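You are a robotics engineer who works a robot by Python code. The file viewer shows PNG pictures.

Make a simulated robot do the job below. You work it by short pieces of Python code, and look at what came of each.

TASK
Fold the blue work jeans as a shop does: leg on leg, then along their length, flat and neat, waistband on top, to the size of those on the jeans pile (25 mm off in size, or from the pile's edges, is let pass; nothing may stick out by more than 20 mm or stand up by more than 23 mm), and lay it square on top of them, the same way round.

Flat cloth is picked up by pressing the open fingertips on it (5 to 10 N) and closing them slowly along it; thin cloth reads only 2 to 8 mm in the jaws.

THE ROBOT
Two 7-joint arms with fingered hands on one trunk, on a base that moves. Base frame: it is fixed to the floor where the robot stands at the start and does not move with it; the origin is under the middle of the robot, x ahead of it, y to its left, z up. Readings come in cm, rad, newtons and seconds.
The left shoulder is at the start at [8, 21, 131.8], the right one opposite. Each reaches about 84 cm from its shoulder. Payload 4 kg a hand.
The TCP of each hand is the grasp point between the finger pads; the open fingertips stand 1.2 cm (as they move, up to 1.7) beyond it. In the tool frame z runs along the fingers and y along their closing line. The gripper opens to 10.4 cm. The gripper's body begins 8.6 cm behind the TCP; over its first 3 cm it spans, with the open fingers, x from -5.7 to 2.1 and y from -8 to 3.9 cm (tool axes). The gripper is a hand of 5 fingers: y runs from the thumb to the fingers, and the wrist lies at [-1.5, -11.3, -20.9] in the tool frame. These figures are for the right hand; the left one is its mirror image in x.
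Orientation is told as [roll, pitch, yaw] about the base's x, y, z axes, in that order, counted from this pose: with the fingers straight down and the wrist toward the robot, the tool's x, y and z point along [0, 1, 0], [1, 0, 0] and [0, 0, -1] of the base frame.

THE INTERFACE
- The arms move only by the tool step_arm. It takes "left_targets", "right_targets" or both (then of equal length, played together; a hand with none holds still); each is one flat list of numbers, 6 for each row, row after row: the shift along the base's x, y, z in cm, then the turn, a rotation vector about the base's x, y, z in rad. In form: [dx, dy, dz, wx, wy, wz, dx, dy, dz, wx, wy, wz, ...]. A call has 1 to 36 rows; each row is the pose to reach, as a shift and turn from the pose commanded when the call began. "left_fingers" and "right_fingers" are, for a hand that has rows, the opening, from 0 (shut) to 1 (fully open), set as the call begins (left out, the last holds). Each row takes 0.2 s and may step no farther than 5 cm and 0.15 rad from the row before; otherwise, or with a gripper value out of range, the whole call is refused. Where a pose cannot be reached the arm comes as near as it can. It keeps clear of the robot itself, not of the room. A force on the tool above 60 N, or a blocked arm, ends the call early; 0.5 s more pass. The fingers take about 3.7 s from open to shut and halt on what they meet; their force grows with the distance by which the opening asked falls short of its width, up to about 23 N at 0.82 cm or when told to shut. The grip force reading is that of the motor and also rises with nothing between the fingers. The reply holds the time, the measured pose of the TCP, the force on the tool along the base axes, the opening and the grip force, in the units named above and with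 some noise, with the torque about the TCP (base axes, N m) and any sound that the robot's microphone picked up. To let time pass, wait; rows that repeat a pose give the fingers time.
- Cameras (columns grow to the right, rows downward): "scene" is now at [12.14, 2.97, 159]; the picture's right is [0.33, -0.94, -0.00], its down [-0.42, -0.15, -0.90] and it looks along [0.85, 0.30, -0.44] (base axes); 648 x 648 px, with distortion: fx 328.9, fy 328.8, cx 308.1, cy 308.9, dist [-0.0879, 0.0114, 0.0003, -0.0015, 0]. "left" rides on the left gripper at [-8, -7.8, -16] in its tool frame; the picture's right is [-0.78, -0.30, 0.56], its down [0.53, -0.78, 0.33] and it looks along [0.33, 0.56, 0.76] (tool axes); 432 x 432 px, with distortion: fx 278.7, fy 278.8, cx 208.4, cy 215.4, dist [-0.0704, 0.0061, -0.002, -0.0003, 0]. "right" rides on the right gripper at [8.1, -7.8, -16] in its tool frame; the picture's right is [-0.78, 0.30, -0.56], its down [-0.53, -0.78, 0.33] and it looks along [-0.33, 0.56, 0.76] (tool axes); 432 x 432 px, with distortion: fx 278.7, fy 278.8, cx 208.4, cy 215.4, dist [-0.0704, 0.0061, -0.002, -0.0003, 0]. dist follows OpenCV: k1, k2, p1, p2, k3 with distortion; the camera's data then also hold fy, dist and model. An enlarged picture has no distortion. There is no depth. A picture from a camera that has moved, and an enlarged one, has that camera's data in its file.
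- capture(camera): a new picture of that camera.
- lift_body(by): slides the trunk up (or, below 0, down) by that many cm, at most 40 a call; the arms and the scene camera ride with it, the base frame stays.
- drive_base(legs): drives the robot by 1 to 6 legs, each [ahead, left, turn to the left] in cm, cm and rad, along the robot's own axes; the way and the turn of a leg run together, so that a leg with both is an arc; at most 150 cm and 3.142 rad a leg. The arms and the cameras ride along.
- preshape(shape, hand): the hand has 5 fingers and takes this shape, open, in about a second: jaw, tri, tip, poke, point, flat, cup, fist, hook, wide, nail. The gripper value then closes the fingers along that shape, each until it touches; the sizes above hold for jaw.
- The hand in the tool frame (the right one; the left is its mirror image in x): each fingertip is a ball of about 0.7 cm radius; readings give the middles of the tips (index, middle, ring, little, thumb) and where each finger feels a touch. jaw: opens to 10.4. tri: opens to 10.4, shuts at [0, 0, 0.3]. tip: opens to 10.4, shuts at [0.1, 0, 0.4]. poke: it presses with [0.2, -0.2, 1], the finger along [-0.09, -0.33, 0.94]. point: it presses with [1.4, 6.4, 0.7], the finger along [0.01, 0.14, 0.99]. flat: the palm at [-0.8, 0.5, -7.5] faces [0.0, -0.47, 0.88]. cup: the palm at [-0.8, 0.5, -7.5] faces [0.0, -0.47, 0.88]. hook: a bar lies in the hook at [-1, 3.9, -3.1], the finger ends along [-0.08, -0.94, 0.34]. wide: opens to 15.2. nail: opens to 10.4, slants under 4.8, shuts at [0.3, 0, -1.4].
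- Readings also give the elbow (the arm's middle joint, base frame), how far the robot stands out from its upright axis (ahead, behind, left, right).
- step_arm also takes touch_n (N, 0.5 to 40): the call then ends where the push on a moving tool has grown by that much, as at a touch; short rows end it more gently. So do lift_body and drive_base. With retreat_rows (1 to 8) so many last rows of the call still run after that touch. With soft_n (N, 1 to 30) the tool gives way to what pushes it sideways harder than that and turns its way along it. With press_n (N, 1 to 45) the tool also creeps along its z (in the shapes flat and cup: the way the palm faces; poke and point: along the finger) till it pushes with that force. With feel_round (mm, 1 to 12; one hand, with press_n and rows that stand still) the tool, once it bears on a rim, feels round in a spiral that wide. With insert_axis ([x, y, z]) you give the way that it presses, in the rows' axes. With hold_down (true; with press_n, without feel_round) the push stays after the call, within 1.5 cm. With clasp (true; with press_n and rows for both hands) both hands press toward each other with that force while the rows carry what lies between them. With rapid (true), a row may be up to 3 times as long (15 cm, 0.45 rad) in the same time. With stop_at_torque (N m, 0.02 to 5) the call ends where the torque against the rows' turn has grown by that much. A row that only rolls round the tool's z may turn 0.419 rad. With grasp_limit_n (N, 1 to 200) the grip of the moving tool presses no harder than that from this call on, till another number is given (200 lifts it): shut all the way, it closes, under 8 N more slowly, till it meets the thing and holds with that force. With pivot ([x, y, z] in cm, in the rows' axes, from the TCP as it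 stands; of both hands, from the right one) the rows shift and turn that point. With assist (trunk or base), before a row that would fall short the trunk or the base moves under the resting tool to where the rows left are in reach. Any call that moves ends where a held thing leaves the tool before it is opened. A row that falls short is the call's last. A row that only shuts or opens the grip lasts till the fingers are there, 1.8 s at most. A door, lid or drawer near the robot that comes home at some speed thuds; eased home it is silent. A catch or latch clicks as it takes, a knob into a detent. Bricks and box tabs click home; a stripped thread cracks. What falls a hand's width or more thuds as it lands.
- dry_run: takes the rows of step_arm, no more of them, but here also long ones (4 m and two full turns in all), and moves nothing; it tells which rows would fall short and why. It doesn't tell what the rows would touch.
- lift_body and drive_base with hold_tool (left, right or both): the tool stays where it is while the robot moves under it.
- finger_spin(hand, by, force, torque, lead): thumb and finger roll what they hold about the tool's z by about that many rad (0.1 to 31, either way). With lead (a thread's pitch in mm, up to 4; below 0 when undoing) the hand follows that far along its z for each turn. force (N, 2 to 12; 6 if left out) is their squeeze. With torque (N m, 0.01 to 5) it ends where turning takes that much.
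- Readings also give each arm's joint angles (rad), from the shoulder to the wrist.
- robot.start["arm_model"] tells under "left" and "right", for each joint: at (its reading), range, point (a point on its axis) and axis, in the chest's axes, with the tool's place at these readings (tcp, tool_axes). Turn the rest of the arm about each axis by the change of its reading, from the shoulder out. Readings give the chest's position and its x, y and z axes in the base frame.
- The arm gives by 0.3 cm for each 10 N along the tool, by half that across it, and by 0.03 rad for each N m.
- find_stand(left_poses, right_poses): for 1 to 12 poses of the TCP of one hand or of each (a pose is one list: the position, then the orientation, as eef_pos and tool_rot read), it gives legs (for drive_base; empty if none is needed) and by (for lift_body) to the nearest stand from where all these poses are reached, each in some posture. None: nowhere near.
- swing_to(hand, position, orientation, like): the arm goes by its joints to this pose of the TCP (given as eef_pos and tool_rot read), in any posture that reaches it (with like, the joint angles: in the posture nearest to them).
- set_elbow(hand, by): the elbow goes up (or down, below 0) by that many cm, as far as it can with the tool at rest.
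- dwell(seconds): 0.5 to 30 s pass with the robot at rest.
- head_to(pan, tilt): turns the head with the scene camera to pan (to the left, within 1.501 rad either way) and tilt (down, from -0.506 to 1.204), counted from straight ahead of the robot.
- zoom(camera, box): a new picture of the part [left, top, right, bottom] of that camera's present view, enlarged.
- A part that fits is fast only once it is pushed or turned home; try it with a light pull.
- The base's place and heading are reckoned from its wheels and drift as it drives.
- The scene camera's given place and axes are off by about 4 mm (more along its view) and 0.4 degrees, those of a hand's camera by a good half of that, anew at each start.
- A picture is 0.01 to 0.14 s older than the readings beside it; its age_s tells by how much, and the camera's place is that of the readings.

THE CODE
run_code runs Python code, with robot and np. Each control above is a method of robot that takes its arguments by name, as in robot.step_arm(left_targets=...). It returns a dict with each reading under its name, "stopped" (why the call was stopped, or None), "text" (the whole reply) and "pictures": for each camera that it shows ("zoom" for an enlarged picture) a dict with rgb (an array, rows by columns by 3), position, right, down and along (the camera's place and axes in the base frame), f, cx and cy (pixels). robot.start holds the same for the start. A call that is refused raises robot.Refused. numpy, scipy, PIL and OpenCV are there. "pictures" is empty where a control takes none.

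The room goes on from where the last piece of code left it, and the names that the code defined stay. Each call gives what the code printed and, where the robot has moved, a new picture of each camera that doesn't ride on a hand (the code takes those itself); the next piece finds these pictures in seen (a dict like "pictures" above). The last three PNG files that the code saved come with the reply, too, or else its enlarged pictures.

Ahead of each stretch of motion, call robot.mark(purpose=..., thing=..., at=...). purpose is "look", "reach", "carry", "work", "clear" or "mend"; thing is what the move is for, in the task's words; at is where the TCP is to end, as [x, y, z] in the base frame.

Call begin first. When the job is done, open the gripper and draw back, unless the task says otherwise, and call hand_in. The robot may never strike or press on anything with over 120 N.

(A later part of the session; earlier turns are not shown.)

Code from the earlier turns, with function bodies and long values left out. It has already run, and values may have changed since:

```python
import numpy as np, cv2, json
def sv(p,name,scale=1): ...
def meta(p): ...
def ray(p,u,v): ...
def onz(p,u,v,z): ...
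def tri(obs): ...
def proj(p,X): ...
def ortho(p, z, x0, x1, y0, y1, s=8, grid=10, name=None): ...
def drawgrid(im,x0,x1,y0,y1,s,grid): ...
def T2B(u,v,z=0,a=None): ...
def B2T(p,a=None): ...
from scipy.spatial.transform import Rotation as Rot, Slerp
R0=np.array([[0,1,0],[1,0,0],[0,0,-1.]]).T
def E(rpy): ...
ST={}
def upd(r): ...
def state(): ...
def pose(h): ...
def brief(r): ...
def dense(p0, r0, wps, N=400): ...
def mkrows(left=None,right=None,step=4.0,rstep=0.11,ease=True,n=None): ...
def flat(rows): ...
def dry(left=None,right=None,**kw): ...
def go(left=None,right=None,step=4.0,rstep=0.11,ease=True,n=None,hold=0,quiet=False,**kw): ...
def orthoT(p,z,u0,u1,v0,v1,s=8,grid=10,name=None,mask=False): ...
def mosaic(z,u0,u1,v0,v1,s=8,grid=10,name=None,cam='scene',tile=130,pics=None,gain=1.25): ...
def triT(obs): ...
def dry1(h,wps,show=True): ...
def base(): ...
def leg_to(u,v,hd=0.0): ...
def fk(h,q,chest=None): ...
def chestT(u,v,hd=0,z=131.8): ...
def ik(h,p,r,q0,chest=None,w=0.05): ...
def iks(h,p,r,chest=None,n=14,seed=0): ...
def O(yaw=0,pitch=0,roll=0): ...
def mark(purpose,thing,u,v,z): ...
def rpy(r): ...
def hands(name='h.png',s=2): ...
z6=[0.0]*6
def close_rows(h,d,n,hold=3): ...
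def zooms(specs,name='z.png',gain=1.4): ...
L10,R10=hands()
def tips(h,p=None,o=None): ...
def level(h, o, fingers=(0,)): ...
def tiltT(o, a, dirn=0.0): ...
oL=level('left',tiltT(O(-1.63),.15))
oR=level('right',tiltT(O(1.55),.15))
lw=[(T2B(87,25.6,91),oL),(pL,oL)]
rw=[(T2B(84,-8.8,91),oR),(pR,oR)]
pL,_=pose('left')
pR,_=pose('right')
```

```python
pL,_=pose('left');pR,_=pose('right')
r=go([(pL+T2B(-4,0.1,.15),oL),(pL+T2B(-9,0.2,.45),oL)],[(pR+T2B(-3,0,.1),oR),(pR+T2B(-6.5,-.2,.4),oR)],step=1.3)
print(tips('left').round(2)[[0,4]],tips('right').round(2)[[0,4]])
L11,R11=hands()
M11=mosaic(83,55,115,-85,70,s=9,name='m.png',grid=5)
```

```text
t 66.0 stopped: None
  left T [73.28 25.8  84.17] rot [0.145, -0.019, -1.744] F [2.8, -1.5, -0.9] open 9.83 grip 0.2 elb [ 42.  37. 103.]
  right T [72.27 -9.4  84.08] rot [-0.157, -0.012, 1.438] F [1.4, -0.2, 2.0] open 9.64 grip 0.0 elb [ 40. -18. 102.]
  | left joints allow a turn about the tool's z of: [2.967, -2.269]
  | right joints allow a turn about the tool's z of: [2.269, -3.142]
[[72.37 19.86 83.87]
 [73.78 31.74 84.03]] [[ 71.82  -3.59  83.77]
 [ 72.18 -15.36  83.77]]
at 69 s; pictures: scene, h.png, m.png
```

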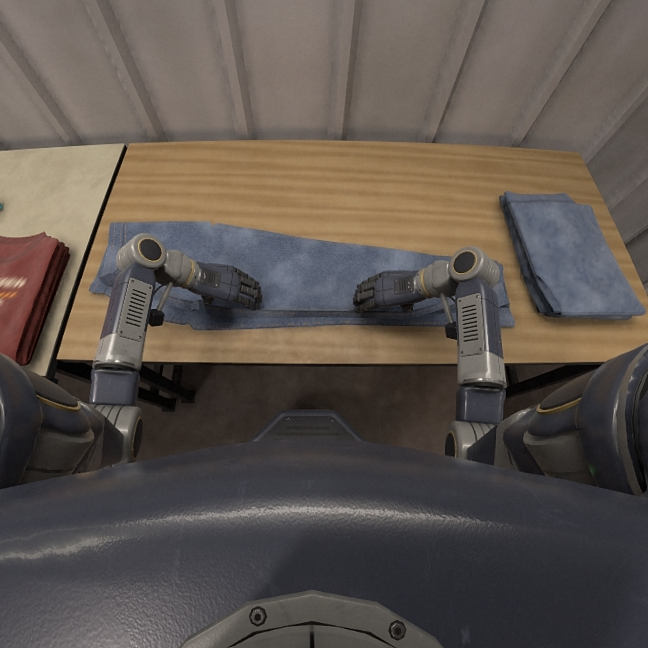

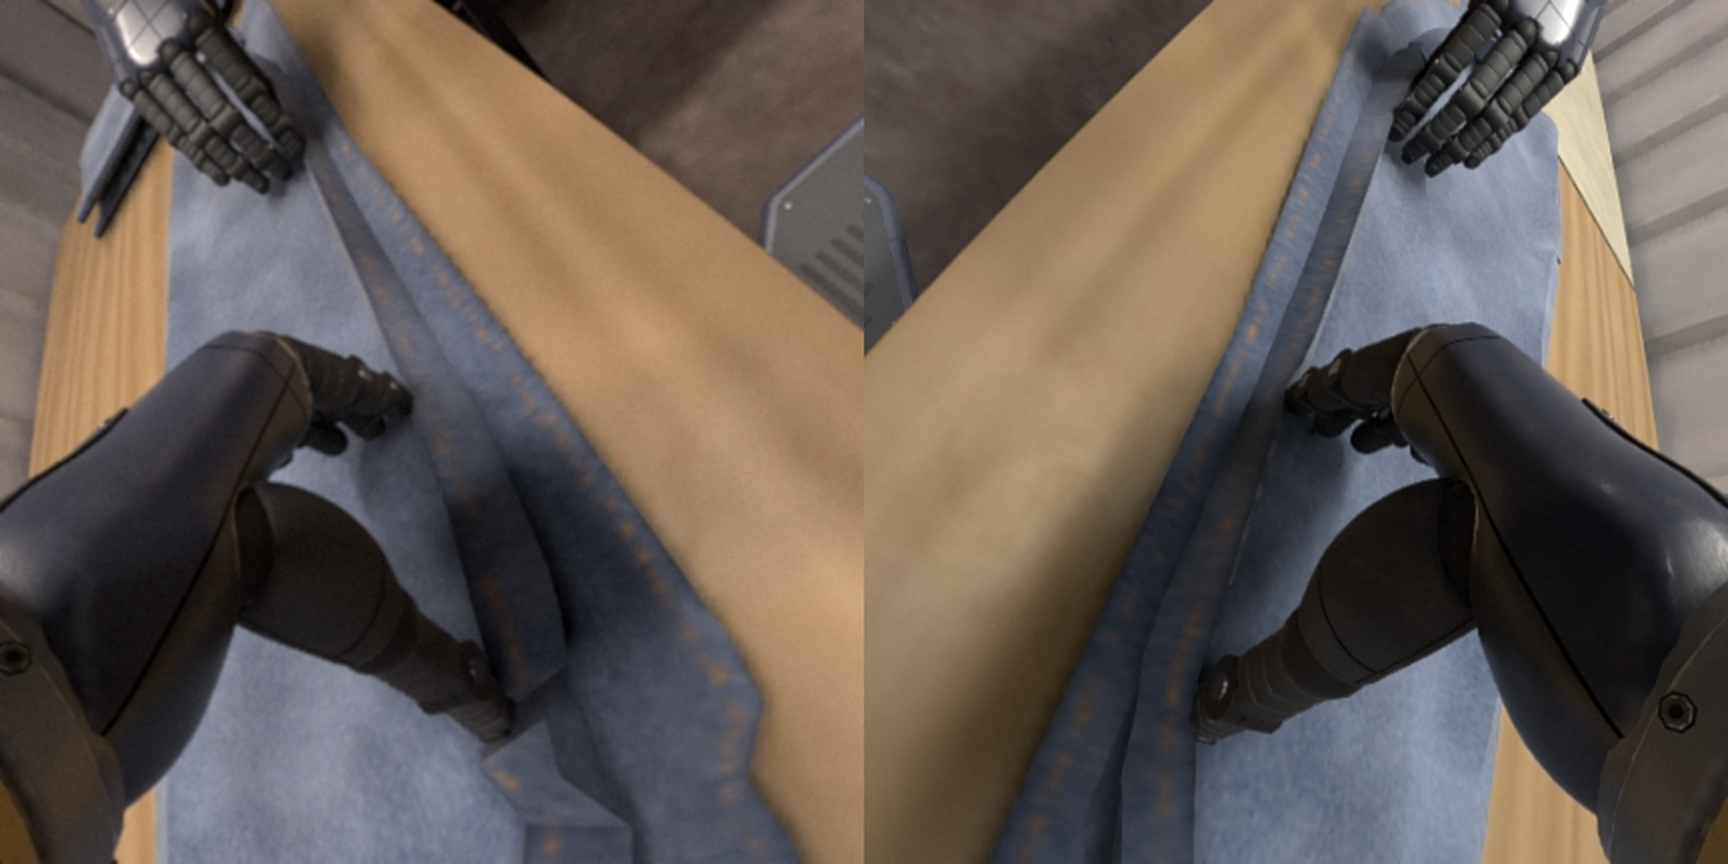

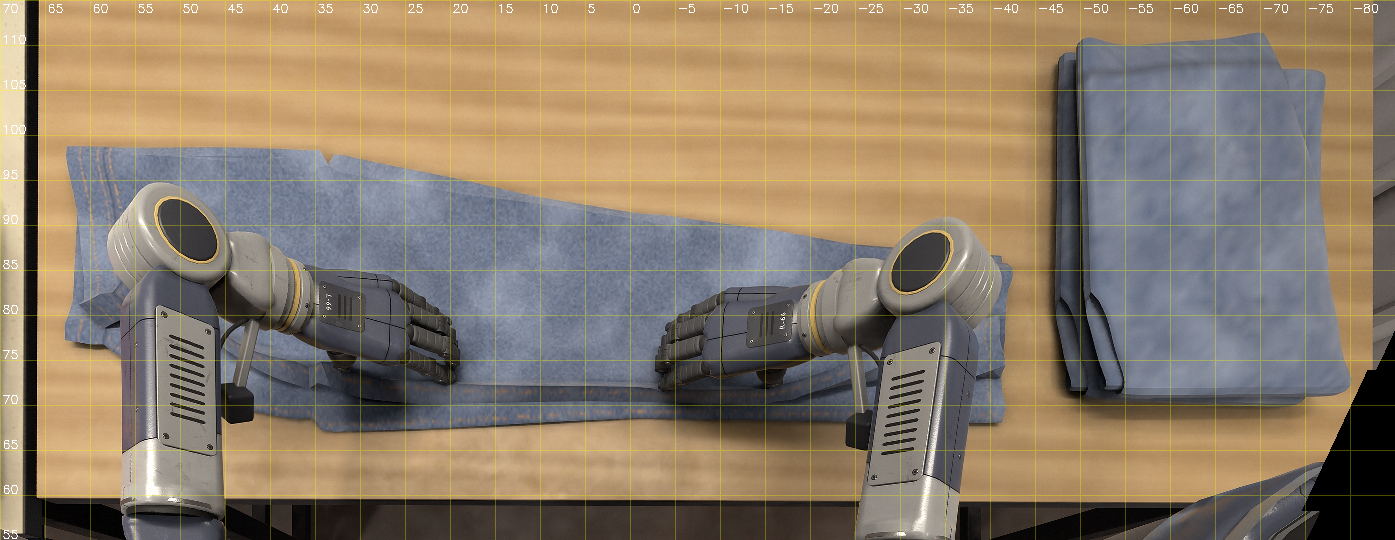

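```python
pL,_=pose('left');pR,_=pose('right')
r=go([(pL+T2B(-3,0.3,0),oL),(pL+T2B(-5.2,2.0,0),oL)],[(pR+T2B(-2.5,-.3,0),oR),(pR+T2B(-4.2,-2.5,0),oR)],step=1.5)
print(tips('left').round(2)[[0,4]],tips('right').round(2)[[0,4]])
L11,R11=hands()
M11=mosaic(83,55,115,-85,70,s=9,name='m.png',grid=5)
```

```text
t 70.7 stopped: None
  left T [68.06 27.86 84.08] rot [0.147, -0.023, -1.735] F [0.8, -1.8, -1.3] open 9.8 grip 0.1 elb [ 38.  31. 102.]
  right T [ 68.06 -11.9   84.08] rot [-0.147, -0.012, 1.438] F [0.9, 0.0, 1.5] open 9.86 grip 0.0 elb [ 38. -13. 102.]
  | left joints allow a turn about the tool's z of: [3.316, -2.269]
  | right joints allow a turn about the tool's z of: [2.269, -3.491]
[[67.2  21.91 83.8 ]
 [68.4  33.75 83.85]] [[ 67.64  -6.    83.67]
 [ 67.97 -17.86  83.77]]
at 74 s; pictures: scene, h.png, m.png
```

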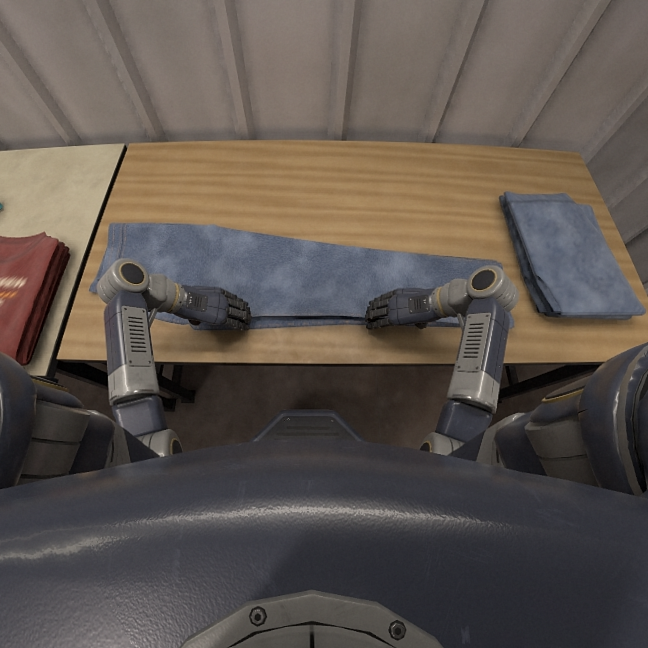

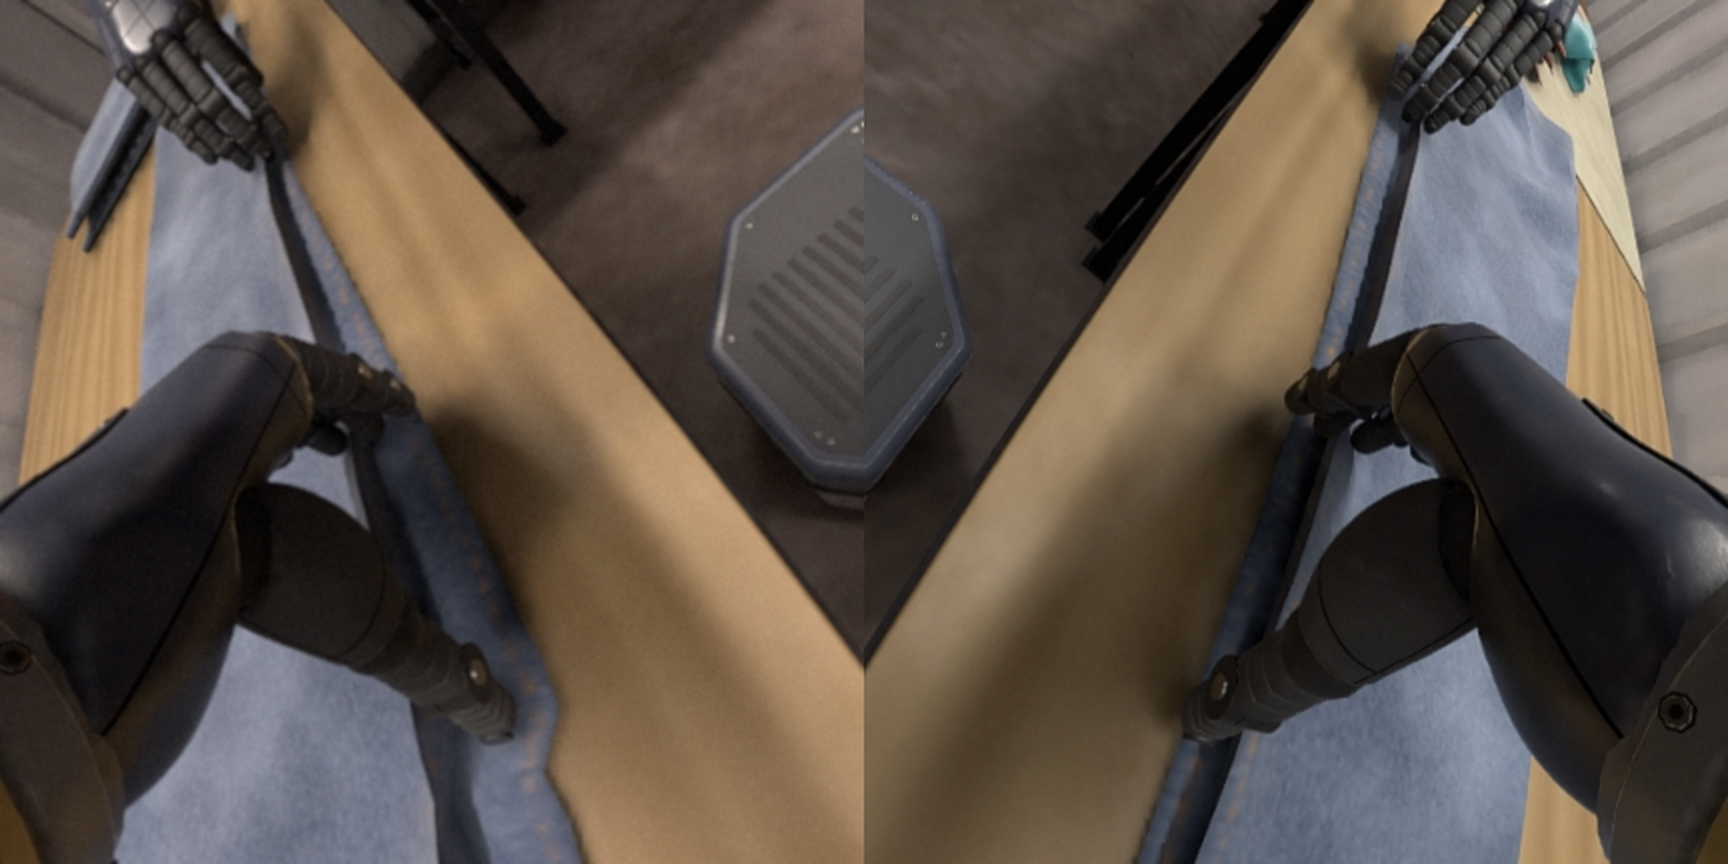

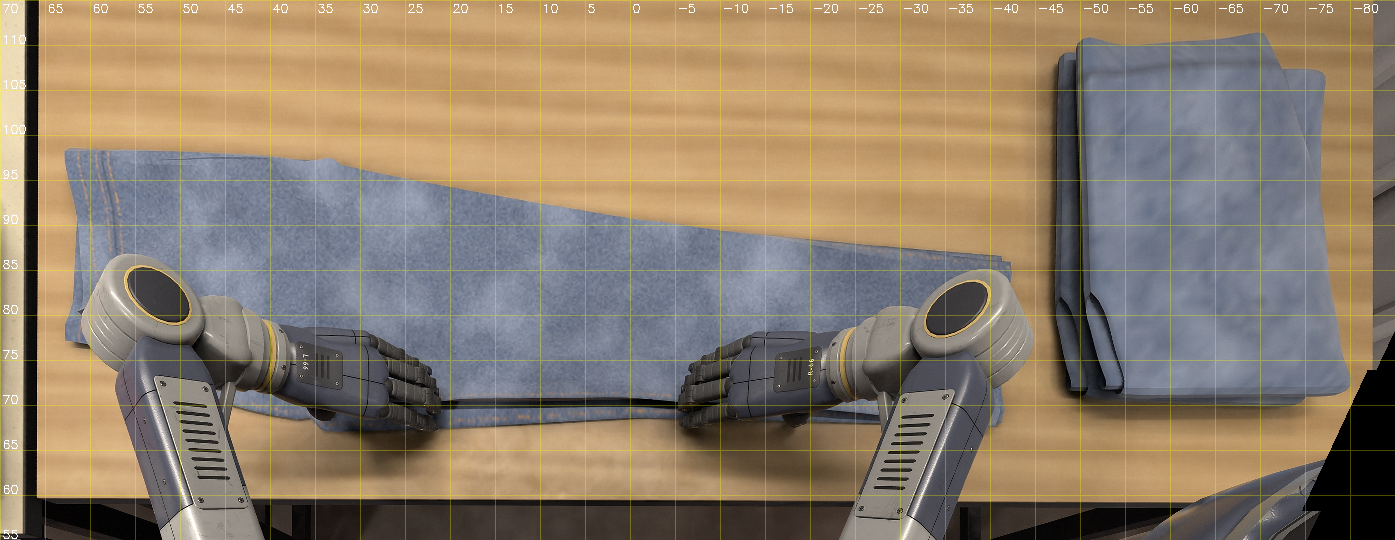

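```python
mark("mend","turned-back ends of the upper leg",84,42,99)
lw=[(T2B(67.5,28.5,88),oL),(T2B(74,35,97),oL),(T2B(84,42,99),tiltT(O(-1.7),.15))]
rw=[(T2B(67.5,-12.5,88),oR),(T2B(74,-19,97),oR),(T2B(84,-26,99),tiltT(O(1.6),.15))]
r=go(lw,rw)
L12,R12=hands()
M12=mosaic(83,55,115,-85,70,s=9,name='m.png',grid=5)
zooms([('scene',[80,205,215,340]),('scene',[390,220,525,355])],'z1.png');
```

```text
t 77.0 stopped: None
  left T [84.01 41.98 98.99] rot [0.148, 0.024, -1.808] F [1.5, -2.3, -0.6] open 9.8 grip 0.0 elb [ 54.  48. 114.]
  right T [ 84.05 -26.03  99.  ] rot [-0.15, 0.007, 1.487] F [0.8, 1.1, 2.1] open 9.86 grip 0.1 elb [ 54. -31. 112.]
  | left joints allow a turn about the tool's z of: [1.396, -5.411]
  | right joints allow a turn about the tool's z of: [5.236, -1.571]
at 82 s; pictures: scene, h.png, m.png, z1.png
```

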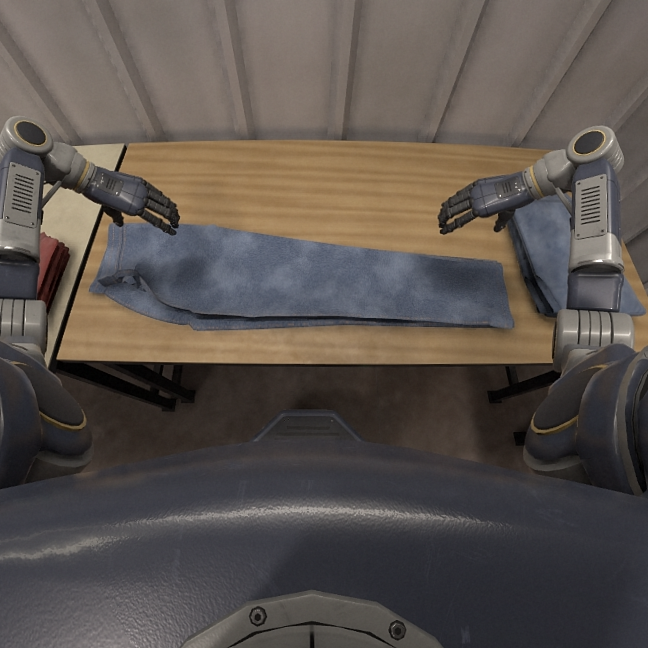

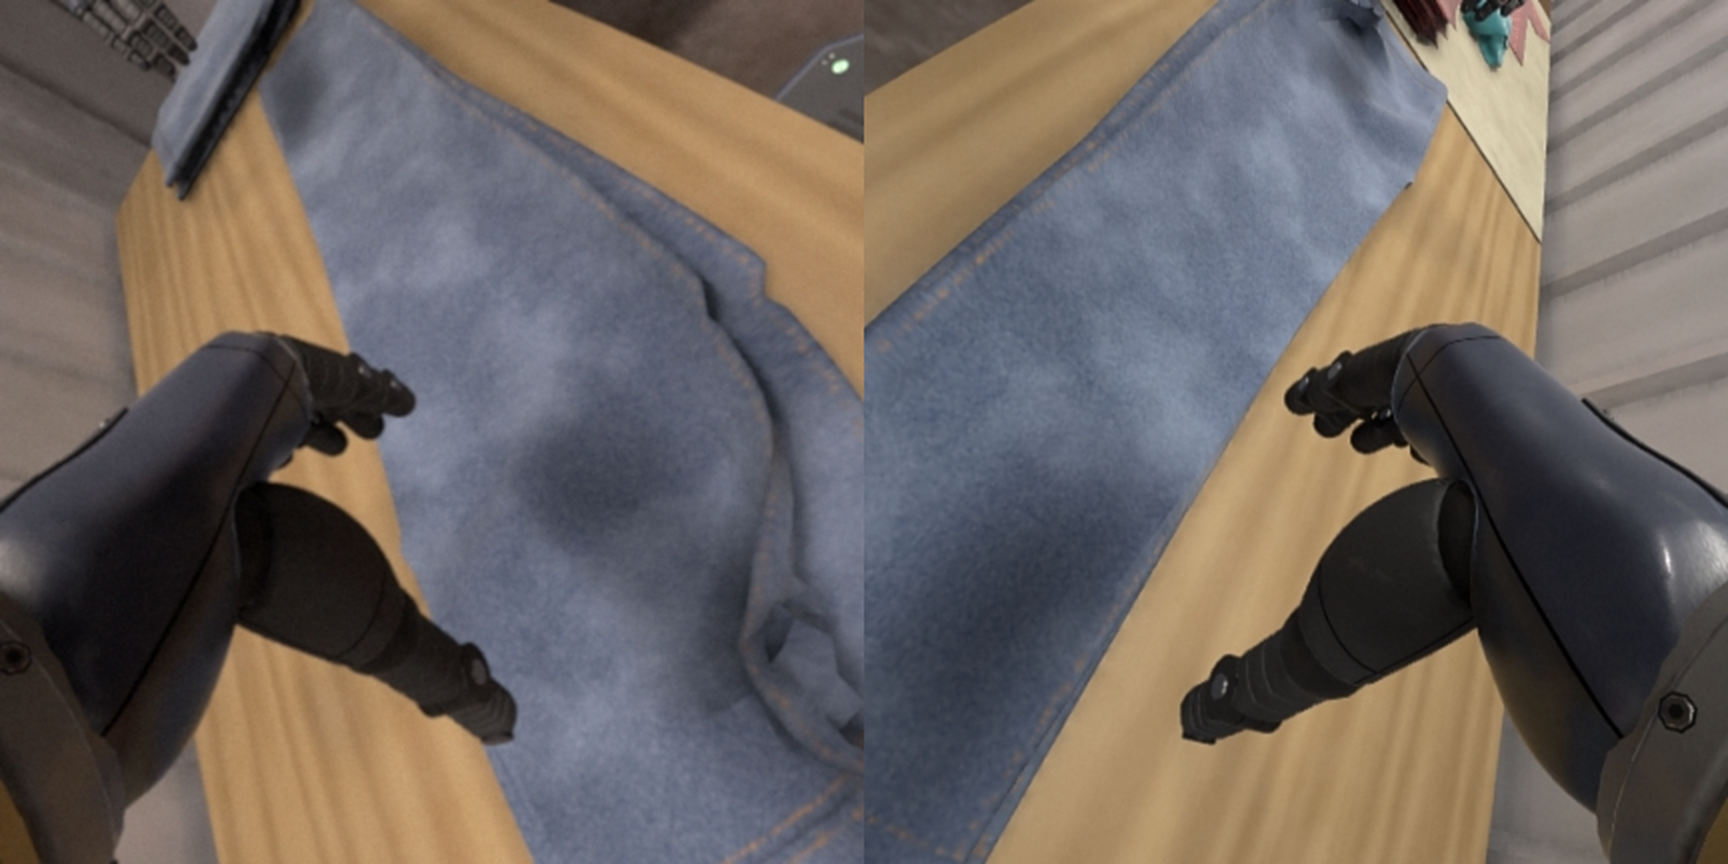

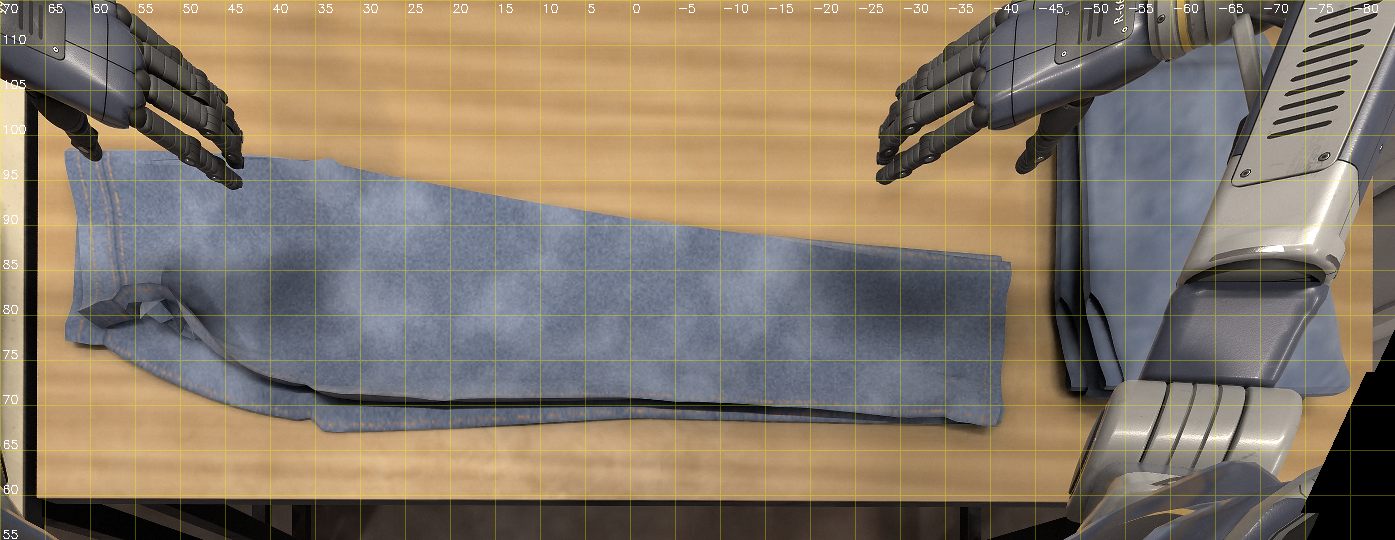

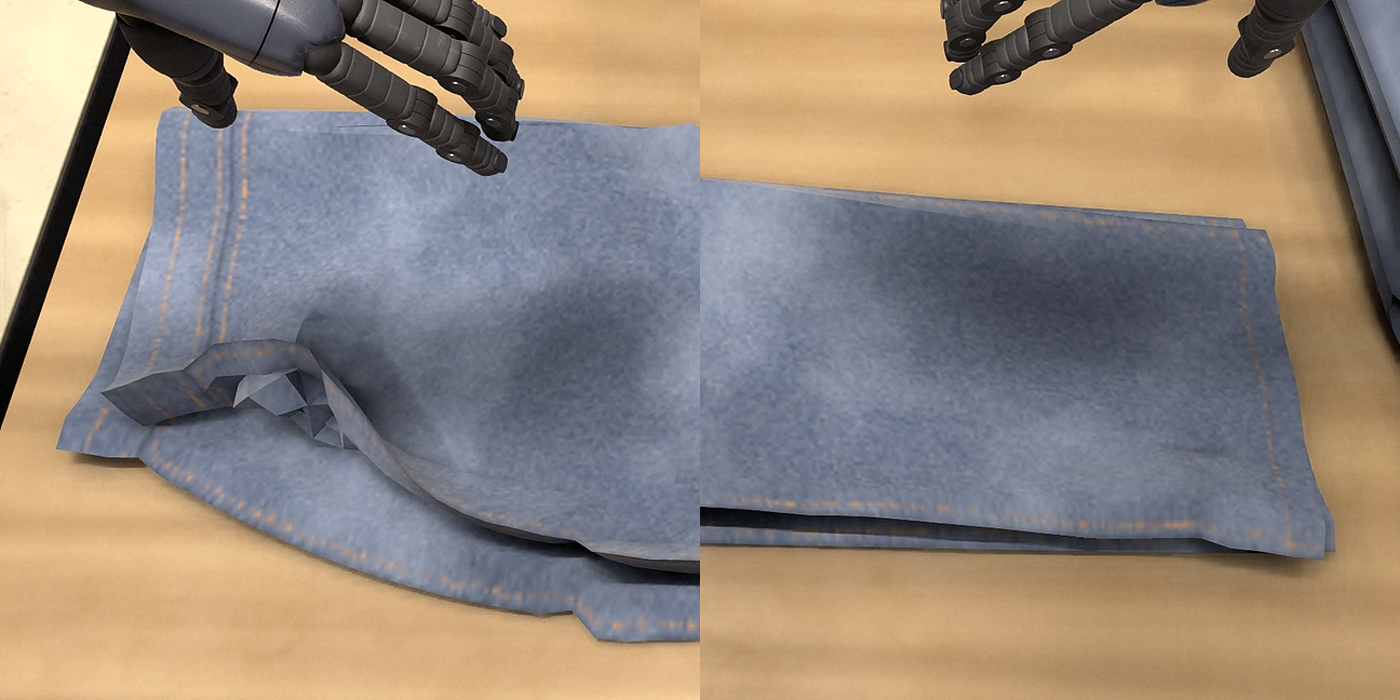

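```python
zs=zooms([('scene',[92,250,172,330]),('left',[312,230,432,400])],'z1.png',gain=1.7)
zooms([('right',[190,0,290,100]),('left',[280,100,432,252])],'z2.png',gain=1.7);
```

```text
at 85 s; pictures: z1.png, z2.png
```

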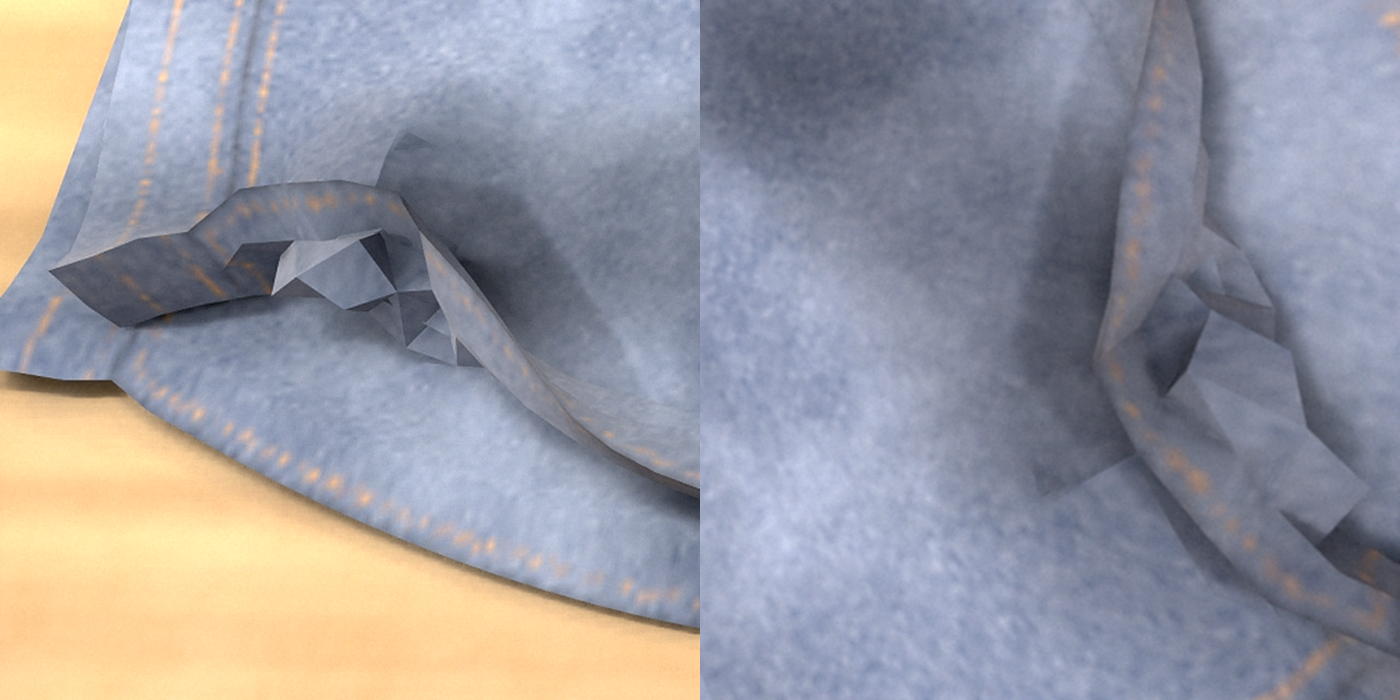

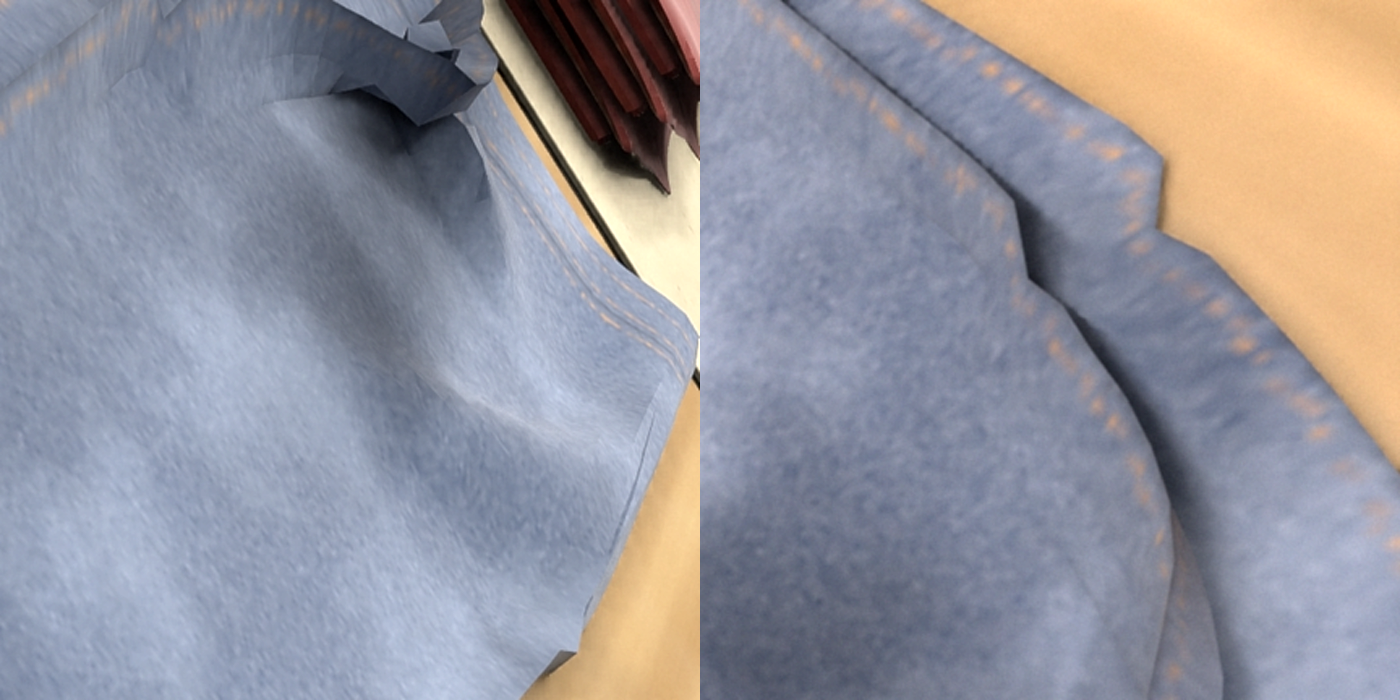

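```python
def zp(p,x,y): 
    k=p['rgb'].shape[0]/700;return (p,x*k,y*k)
print([p['rgb'].shape for p in zs])
print('edge apex',triT([zp(zs[0],402,198),zp(zs[1],398,358)]))
print('dimple',triT([zp(zs[0],408,133),zp(zs[1],338,500)]))
print('spike1',triT([zp(zs[0],273,294),zp(zs[1],667,492)]))
print('spike2',triT([zp(zs[0],408,347),zp(zs[1],572,305)]))
print('spike3',triT([zp(zs[0],380,231),zp(zs[1],470,392)]))
for x,y in [(50,270),(122,326),(190,232),(112,380),(20,372)]:
    print((x,y),[B2T(onz(*zp(zs[0],x,y),z)).round(1) for z in (82.5,84,86)])
```

```text
[(648, 648, 3), (432, 432, 3)]
edge apex (array([80.59, 49.01, 86.65]), [0.2, 0.2])
dimple (array([84.24, 50.69, 84.38]), [0.16, 0.16])
spike1 (array([78.4 , 53.14, 84.96]), [0.15, 0.15])
spike2 (array([77.42, 49.68, 83.48]), [0.15, 0.15])
spike3 (array([80.1 , 50.13, 85.54]), [0.24, 0.24])
(50, 270) [array([80.7, 61.7, 82.5]), array([79.8, 60.5, 84. ]), array([78.7, 59. , 86. ])]
(122, 326) [array([78.8, 59. , 82.5]), array([78. , 57.9, 84. ]), array([76.9, 56.5, 86. ])]
(190, 232) [array([82. , 57.7, 82.5]), array([81.2, 56.7, 84. ]), array([80. , 55.3, 86. ])]
(112, 380) [array([76.9, 58.8, 82.5]), array([76.2, 57.7, 84. ]), array([75.2, 56.3, 86. ])]
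(20, 372) [array([77.2, 61.6, 82.5]), array([76.4, 60.5, 84. ]), array([75.4, 59. , 86. ])]
at 85 s; pictures: none, as the robot has not moved
```

```python
mark("mend","pleat near the waistband",85.6,48.9,83.7)
oL=O(-.35,.05)
lw=[(T2B(87,46.5,95),O(-.8,.03)),(T2B(86.3,48.6,89),oL),(T2B(85.6,48.9,85.2),oL)]
d=dry(lw,None,n=18)
r=go(lw,None,n=18,left_fingers=0.06)
r=go([(T2B(85.6,48.9,83.0),oL)],None,step=.3,ease=False,touch_n=5);print(tips('left').round(2))
L13,R13=hands()
```

```text
18 rows: every row is in reach
left fingertips at the last pose, as now bent (base frame): [[95.5, 36.1, 84.6], [96.2, 37.6, 84.5], [97.1, 39.1, 84.9], [97.4, 40.5, 86.8], [85.1, 41.9, 85.4]]
t 89.3 stopped: None
  left T [85.59 48.87 85.22] rot [0.007, 0.051, -0.464] F [0.6, -1.1, 0.2] open 0.68 grip 0.1 elb [ 48.  44. 107.]
  right T [ 84.07 -26.04  99.03] rot [-0.148, 0.007, 1.496] F [0.5, 1.3, 1.7] open 9.86 grip 0.0 elb [ 54. -31. 112.]
  | left joints allow a turn about the tool's z of: [0.873, -2.618]
t 91.4 stopped: stopped in row 8 (left hand): the force on the tool changed by as much as was asked; the commanded pose now lies on the row's line, as far along as the tool got
  left T [85.71 48.93 83.73] rot [-0.002, 0.049, -0.454] F [-0.2, -1.2, 0.8] open 0.65 grip 0.0 elb [ 48.  43. 107.]
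  right T [ 84.08 -26.02  99.03] rot [-0.148, 0.007, 1.496] F [1.2, 0.7, 1.6] open 9.86 grip 0.0 elb [ 54. -31. 113.]
  | left joints allow a turn about the tool's z of: [0.698, -2.443]
  | stopped in row 8 (left hand): the force on the tool changed by as much as was asked; the commanded pose now lies on the row's line, as far along as the tool got
[[86.37 48.08 83.31]
 [86.93 49.63 83.3 ]
 [87.6  51.21 83.69]
 [88.41 52.57 84.76]
 [84.65 49.27 83.47]]
at 91 s; pictures: scene, h.png
```

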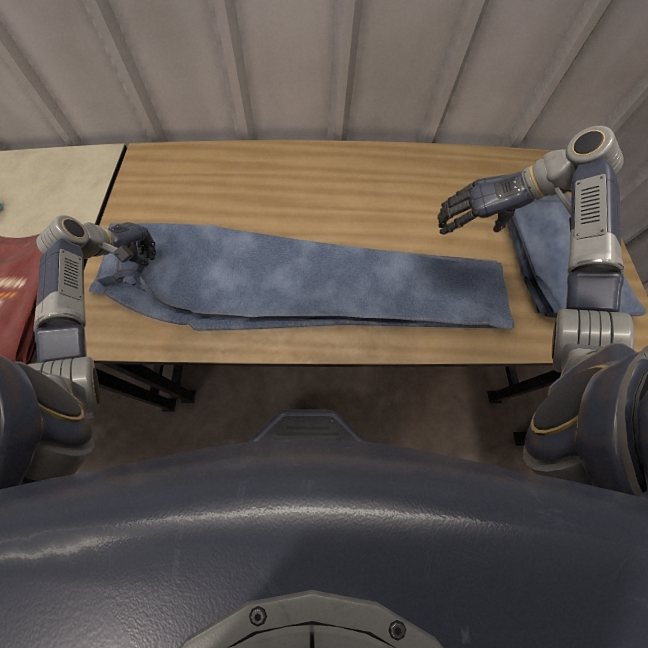

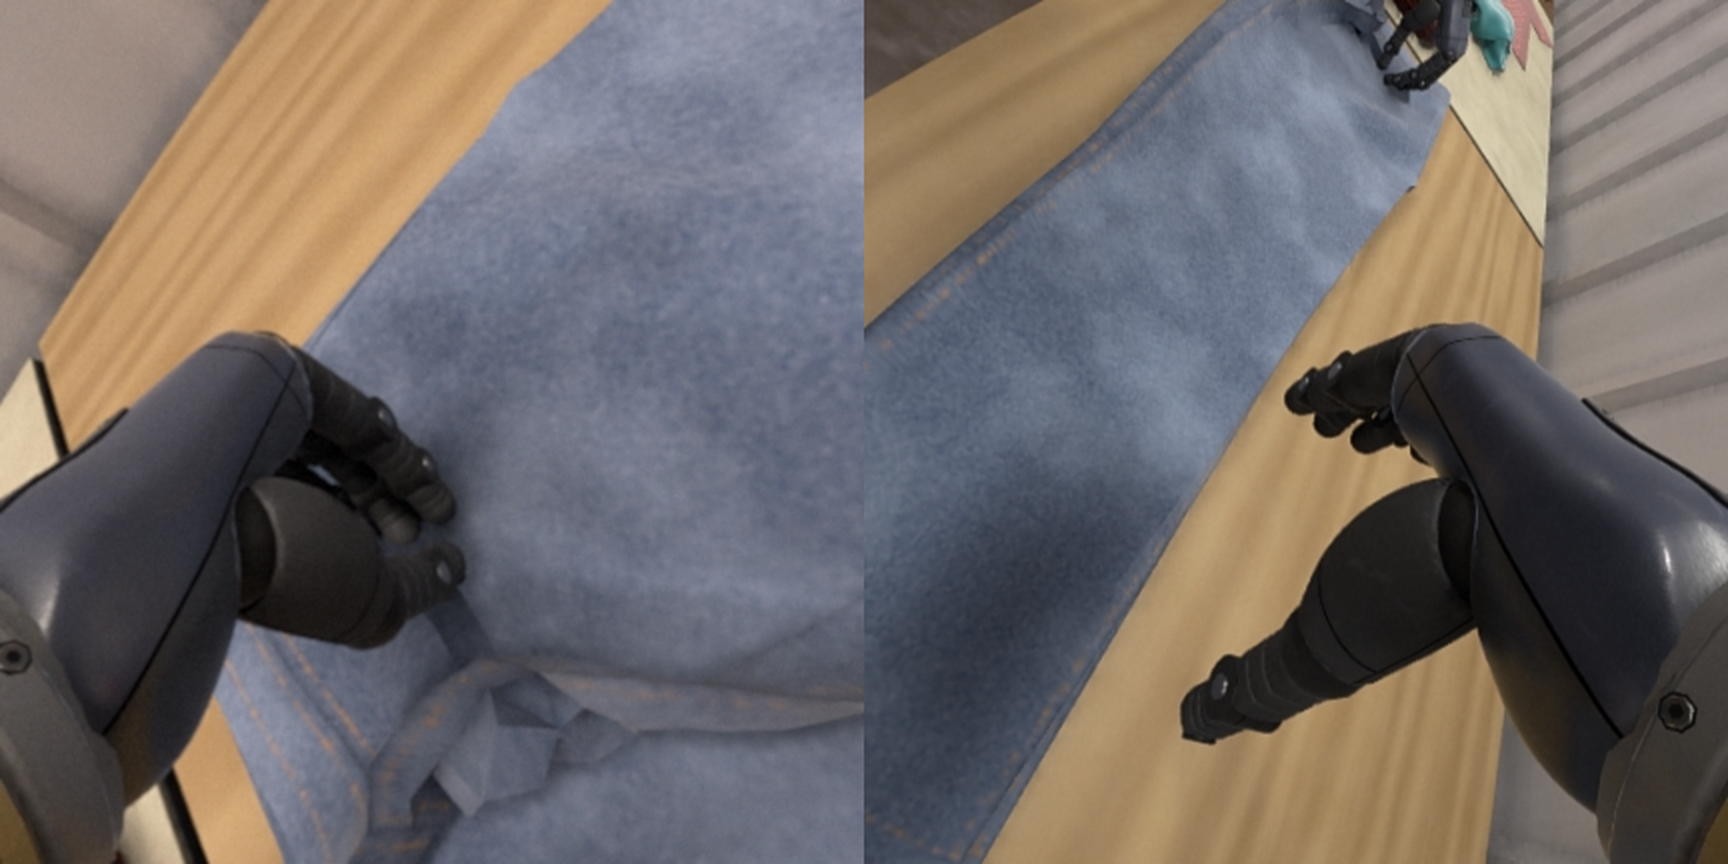

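```python
mark("mend","spread out the pleat near the waistband",81.2,50.6,83.8)
r=upd(robot.step_arm(left_targets=z6*5,press_n=9));brief(r)
r=upd(robot.step_arm(**flat({'left_targets':close_rows('left',-2.9,11,1)}),left_fingers=0.62,press_n=9));brief(r);print(tips('left').round(2))
L13,R13=hands()
zooms([('scene',[80,220,200,340]),('left',[140,232,340,432])],'z1.png',gain=1.6);
```

```text
t 92.8 stopped: None
  left T [85.71 48.87 83.62] rot [0.0, 0.042, -0.454] F [-0.4, -1.4, 9.2] open 0.59 grip 0.1 elb [ 48.  43. 107.]
  right T [ 84.01 -26.13  99.01] rot [-0.15, 0.005, 1.496] F [1.3, 1.2, 1.4] open 9.86 grip 0.1 elb [ 54. -31. 113.]
  | left joints allow a turn about the tool's z of: [0.698, -2.443]
t 95.5 stopped: None
  left T [83.18 49.71 83.66] rot [0.0, 0.035, -0.454] F [7.1, -2.4, 8.9] open 2.81 grip 0.3 elb [ 46.  43. 106.]
  right T [ 84.04 -26.14  99.  ] rot [-0.148, 0.005, 1.496] F [0.8, 1.6, 1.7] open 9.86 grip 0.1 elb [ 54. -31. 113.]
  | left joints allow a turn about the tool's z of: [0.873, -2.618]
[[85.04 48.42 83.17]
 [85.36 50.   83.16]
 [85.37 51.83 83.66]
 [86.16 53.09 84.74]
 [80.95 50.42 83.44]]
at 96 s; pictures: scene, h.png, z1.png
```

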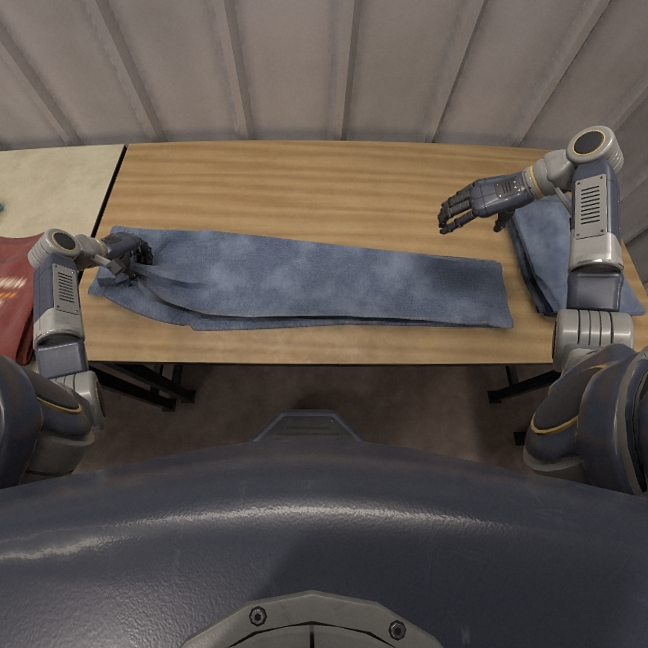

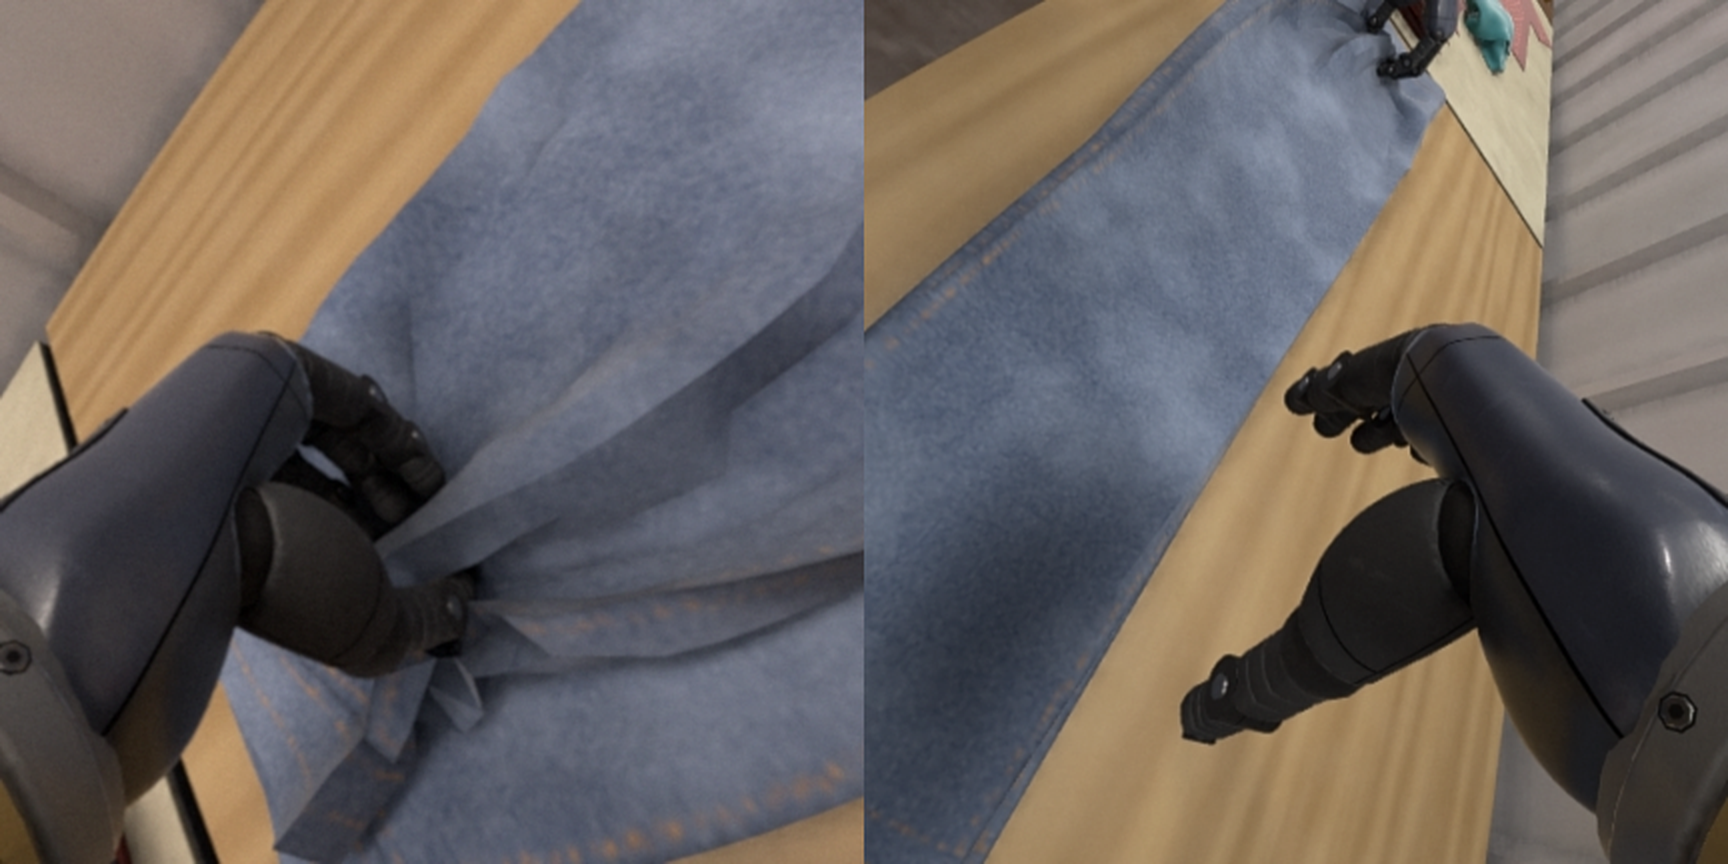

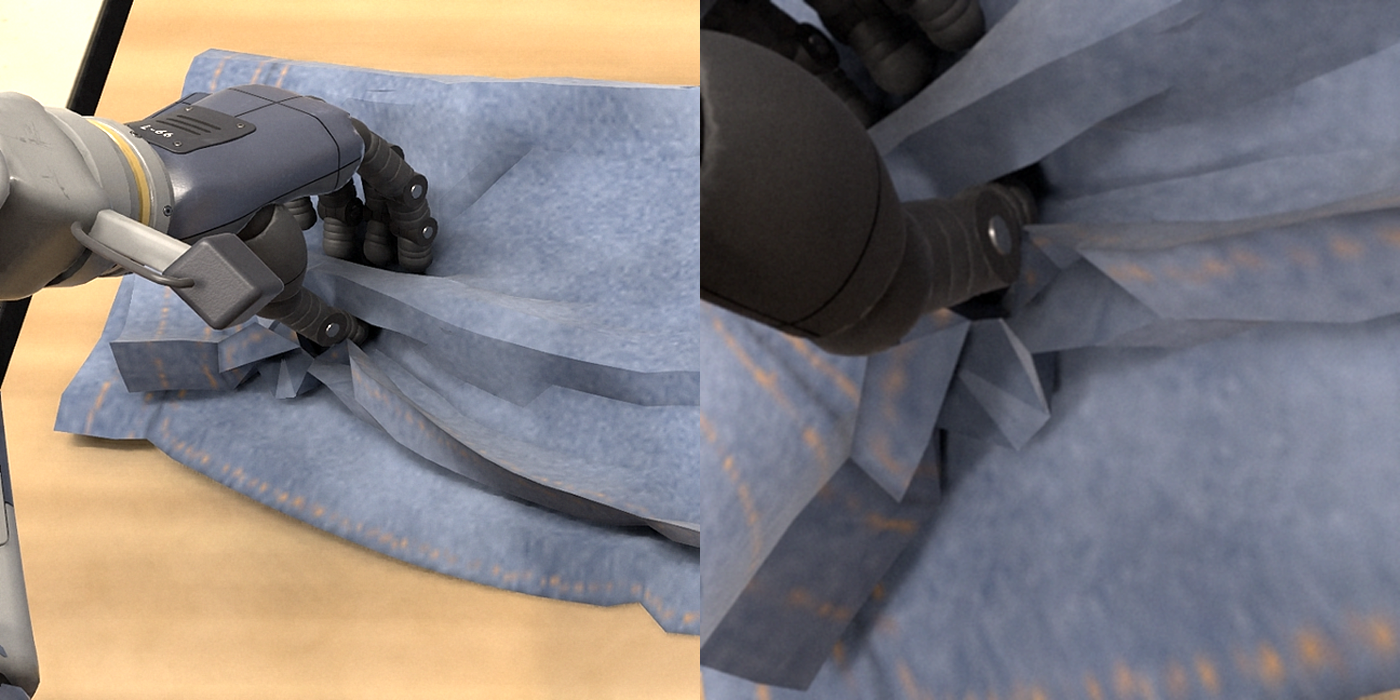

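```python
r=state();print(r['text']);print(tips('left').round(2))
M13=mosaic(83,60,105,15,70,s=20,name='m.png',grid=5,tile=110)
L13,R13=hands()
zooms([('right',[200,0,310,110]),('left',[130,170,330,370])],'z1.png',gain=1.6);
```

```text
taken
[[85.04 48.42 83.17]
 [85.36 50.   83.16]
 [85.37 51.83 83.66]
 [86.16 53.09 84.74]
 [80.95 50.42 83.44]]
at 96 s; pictures: m.png, h.png, z1.png
```

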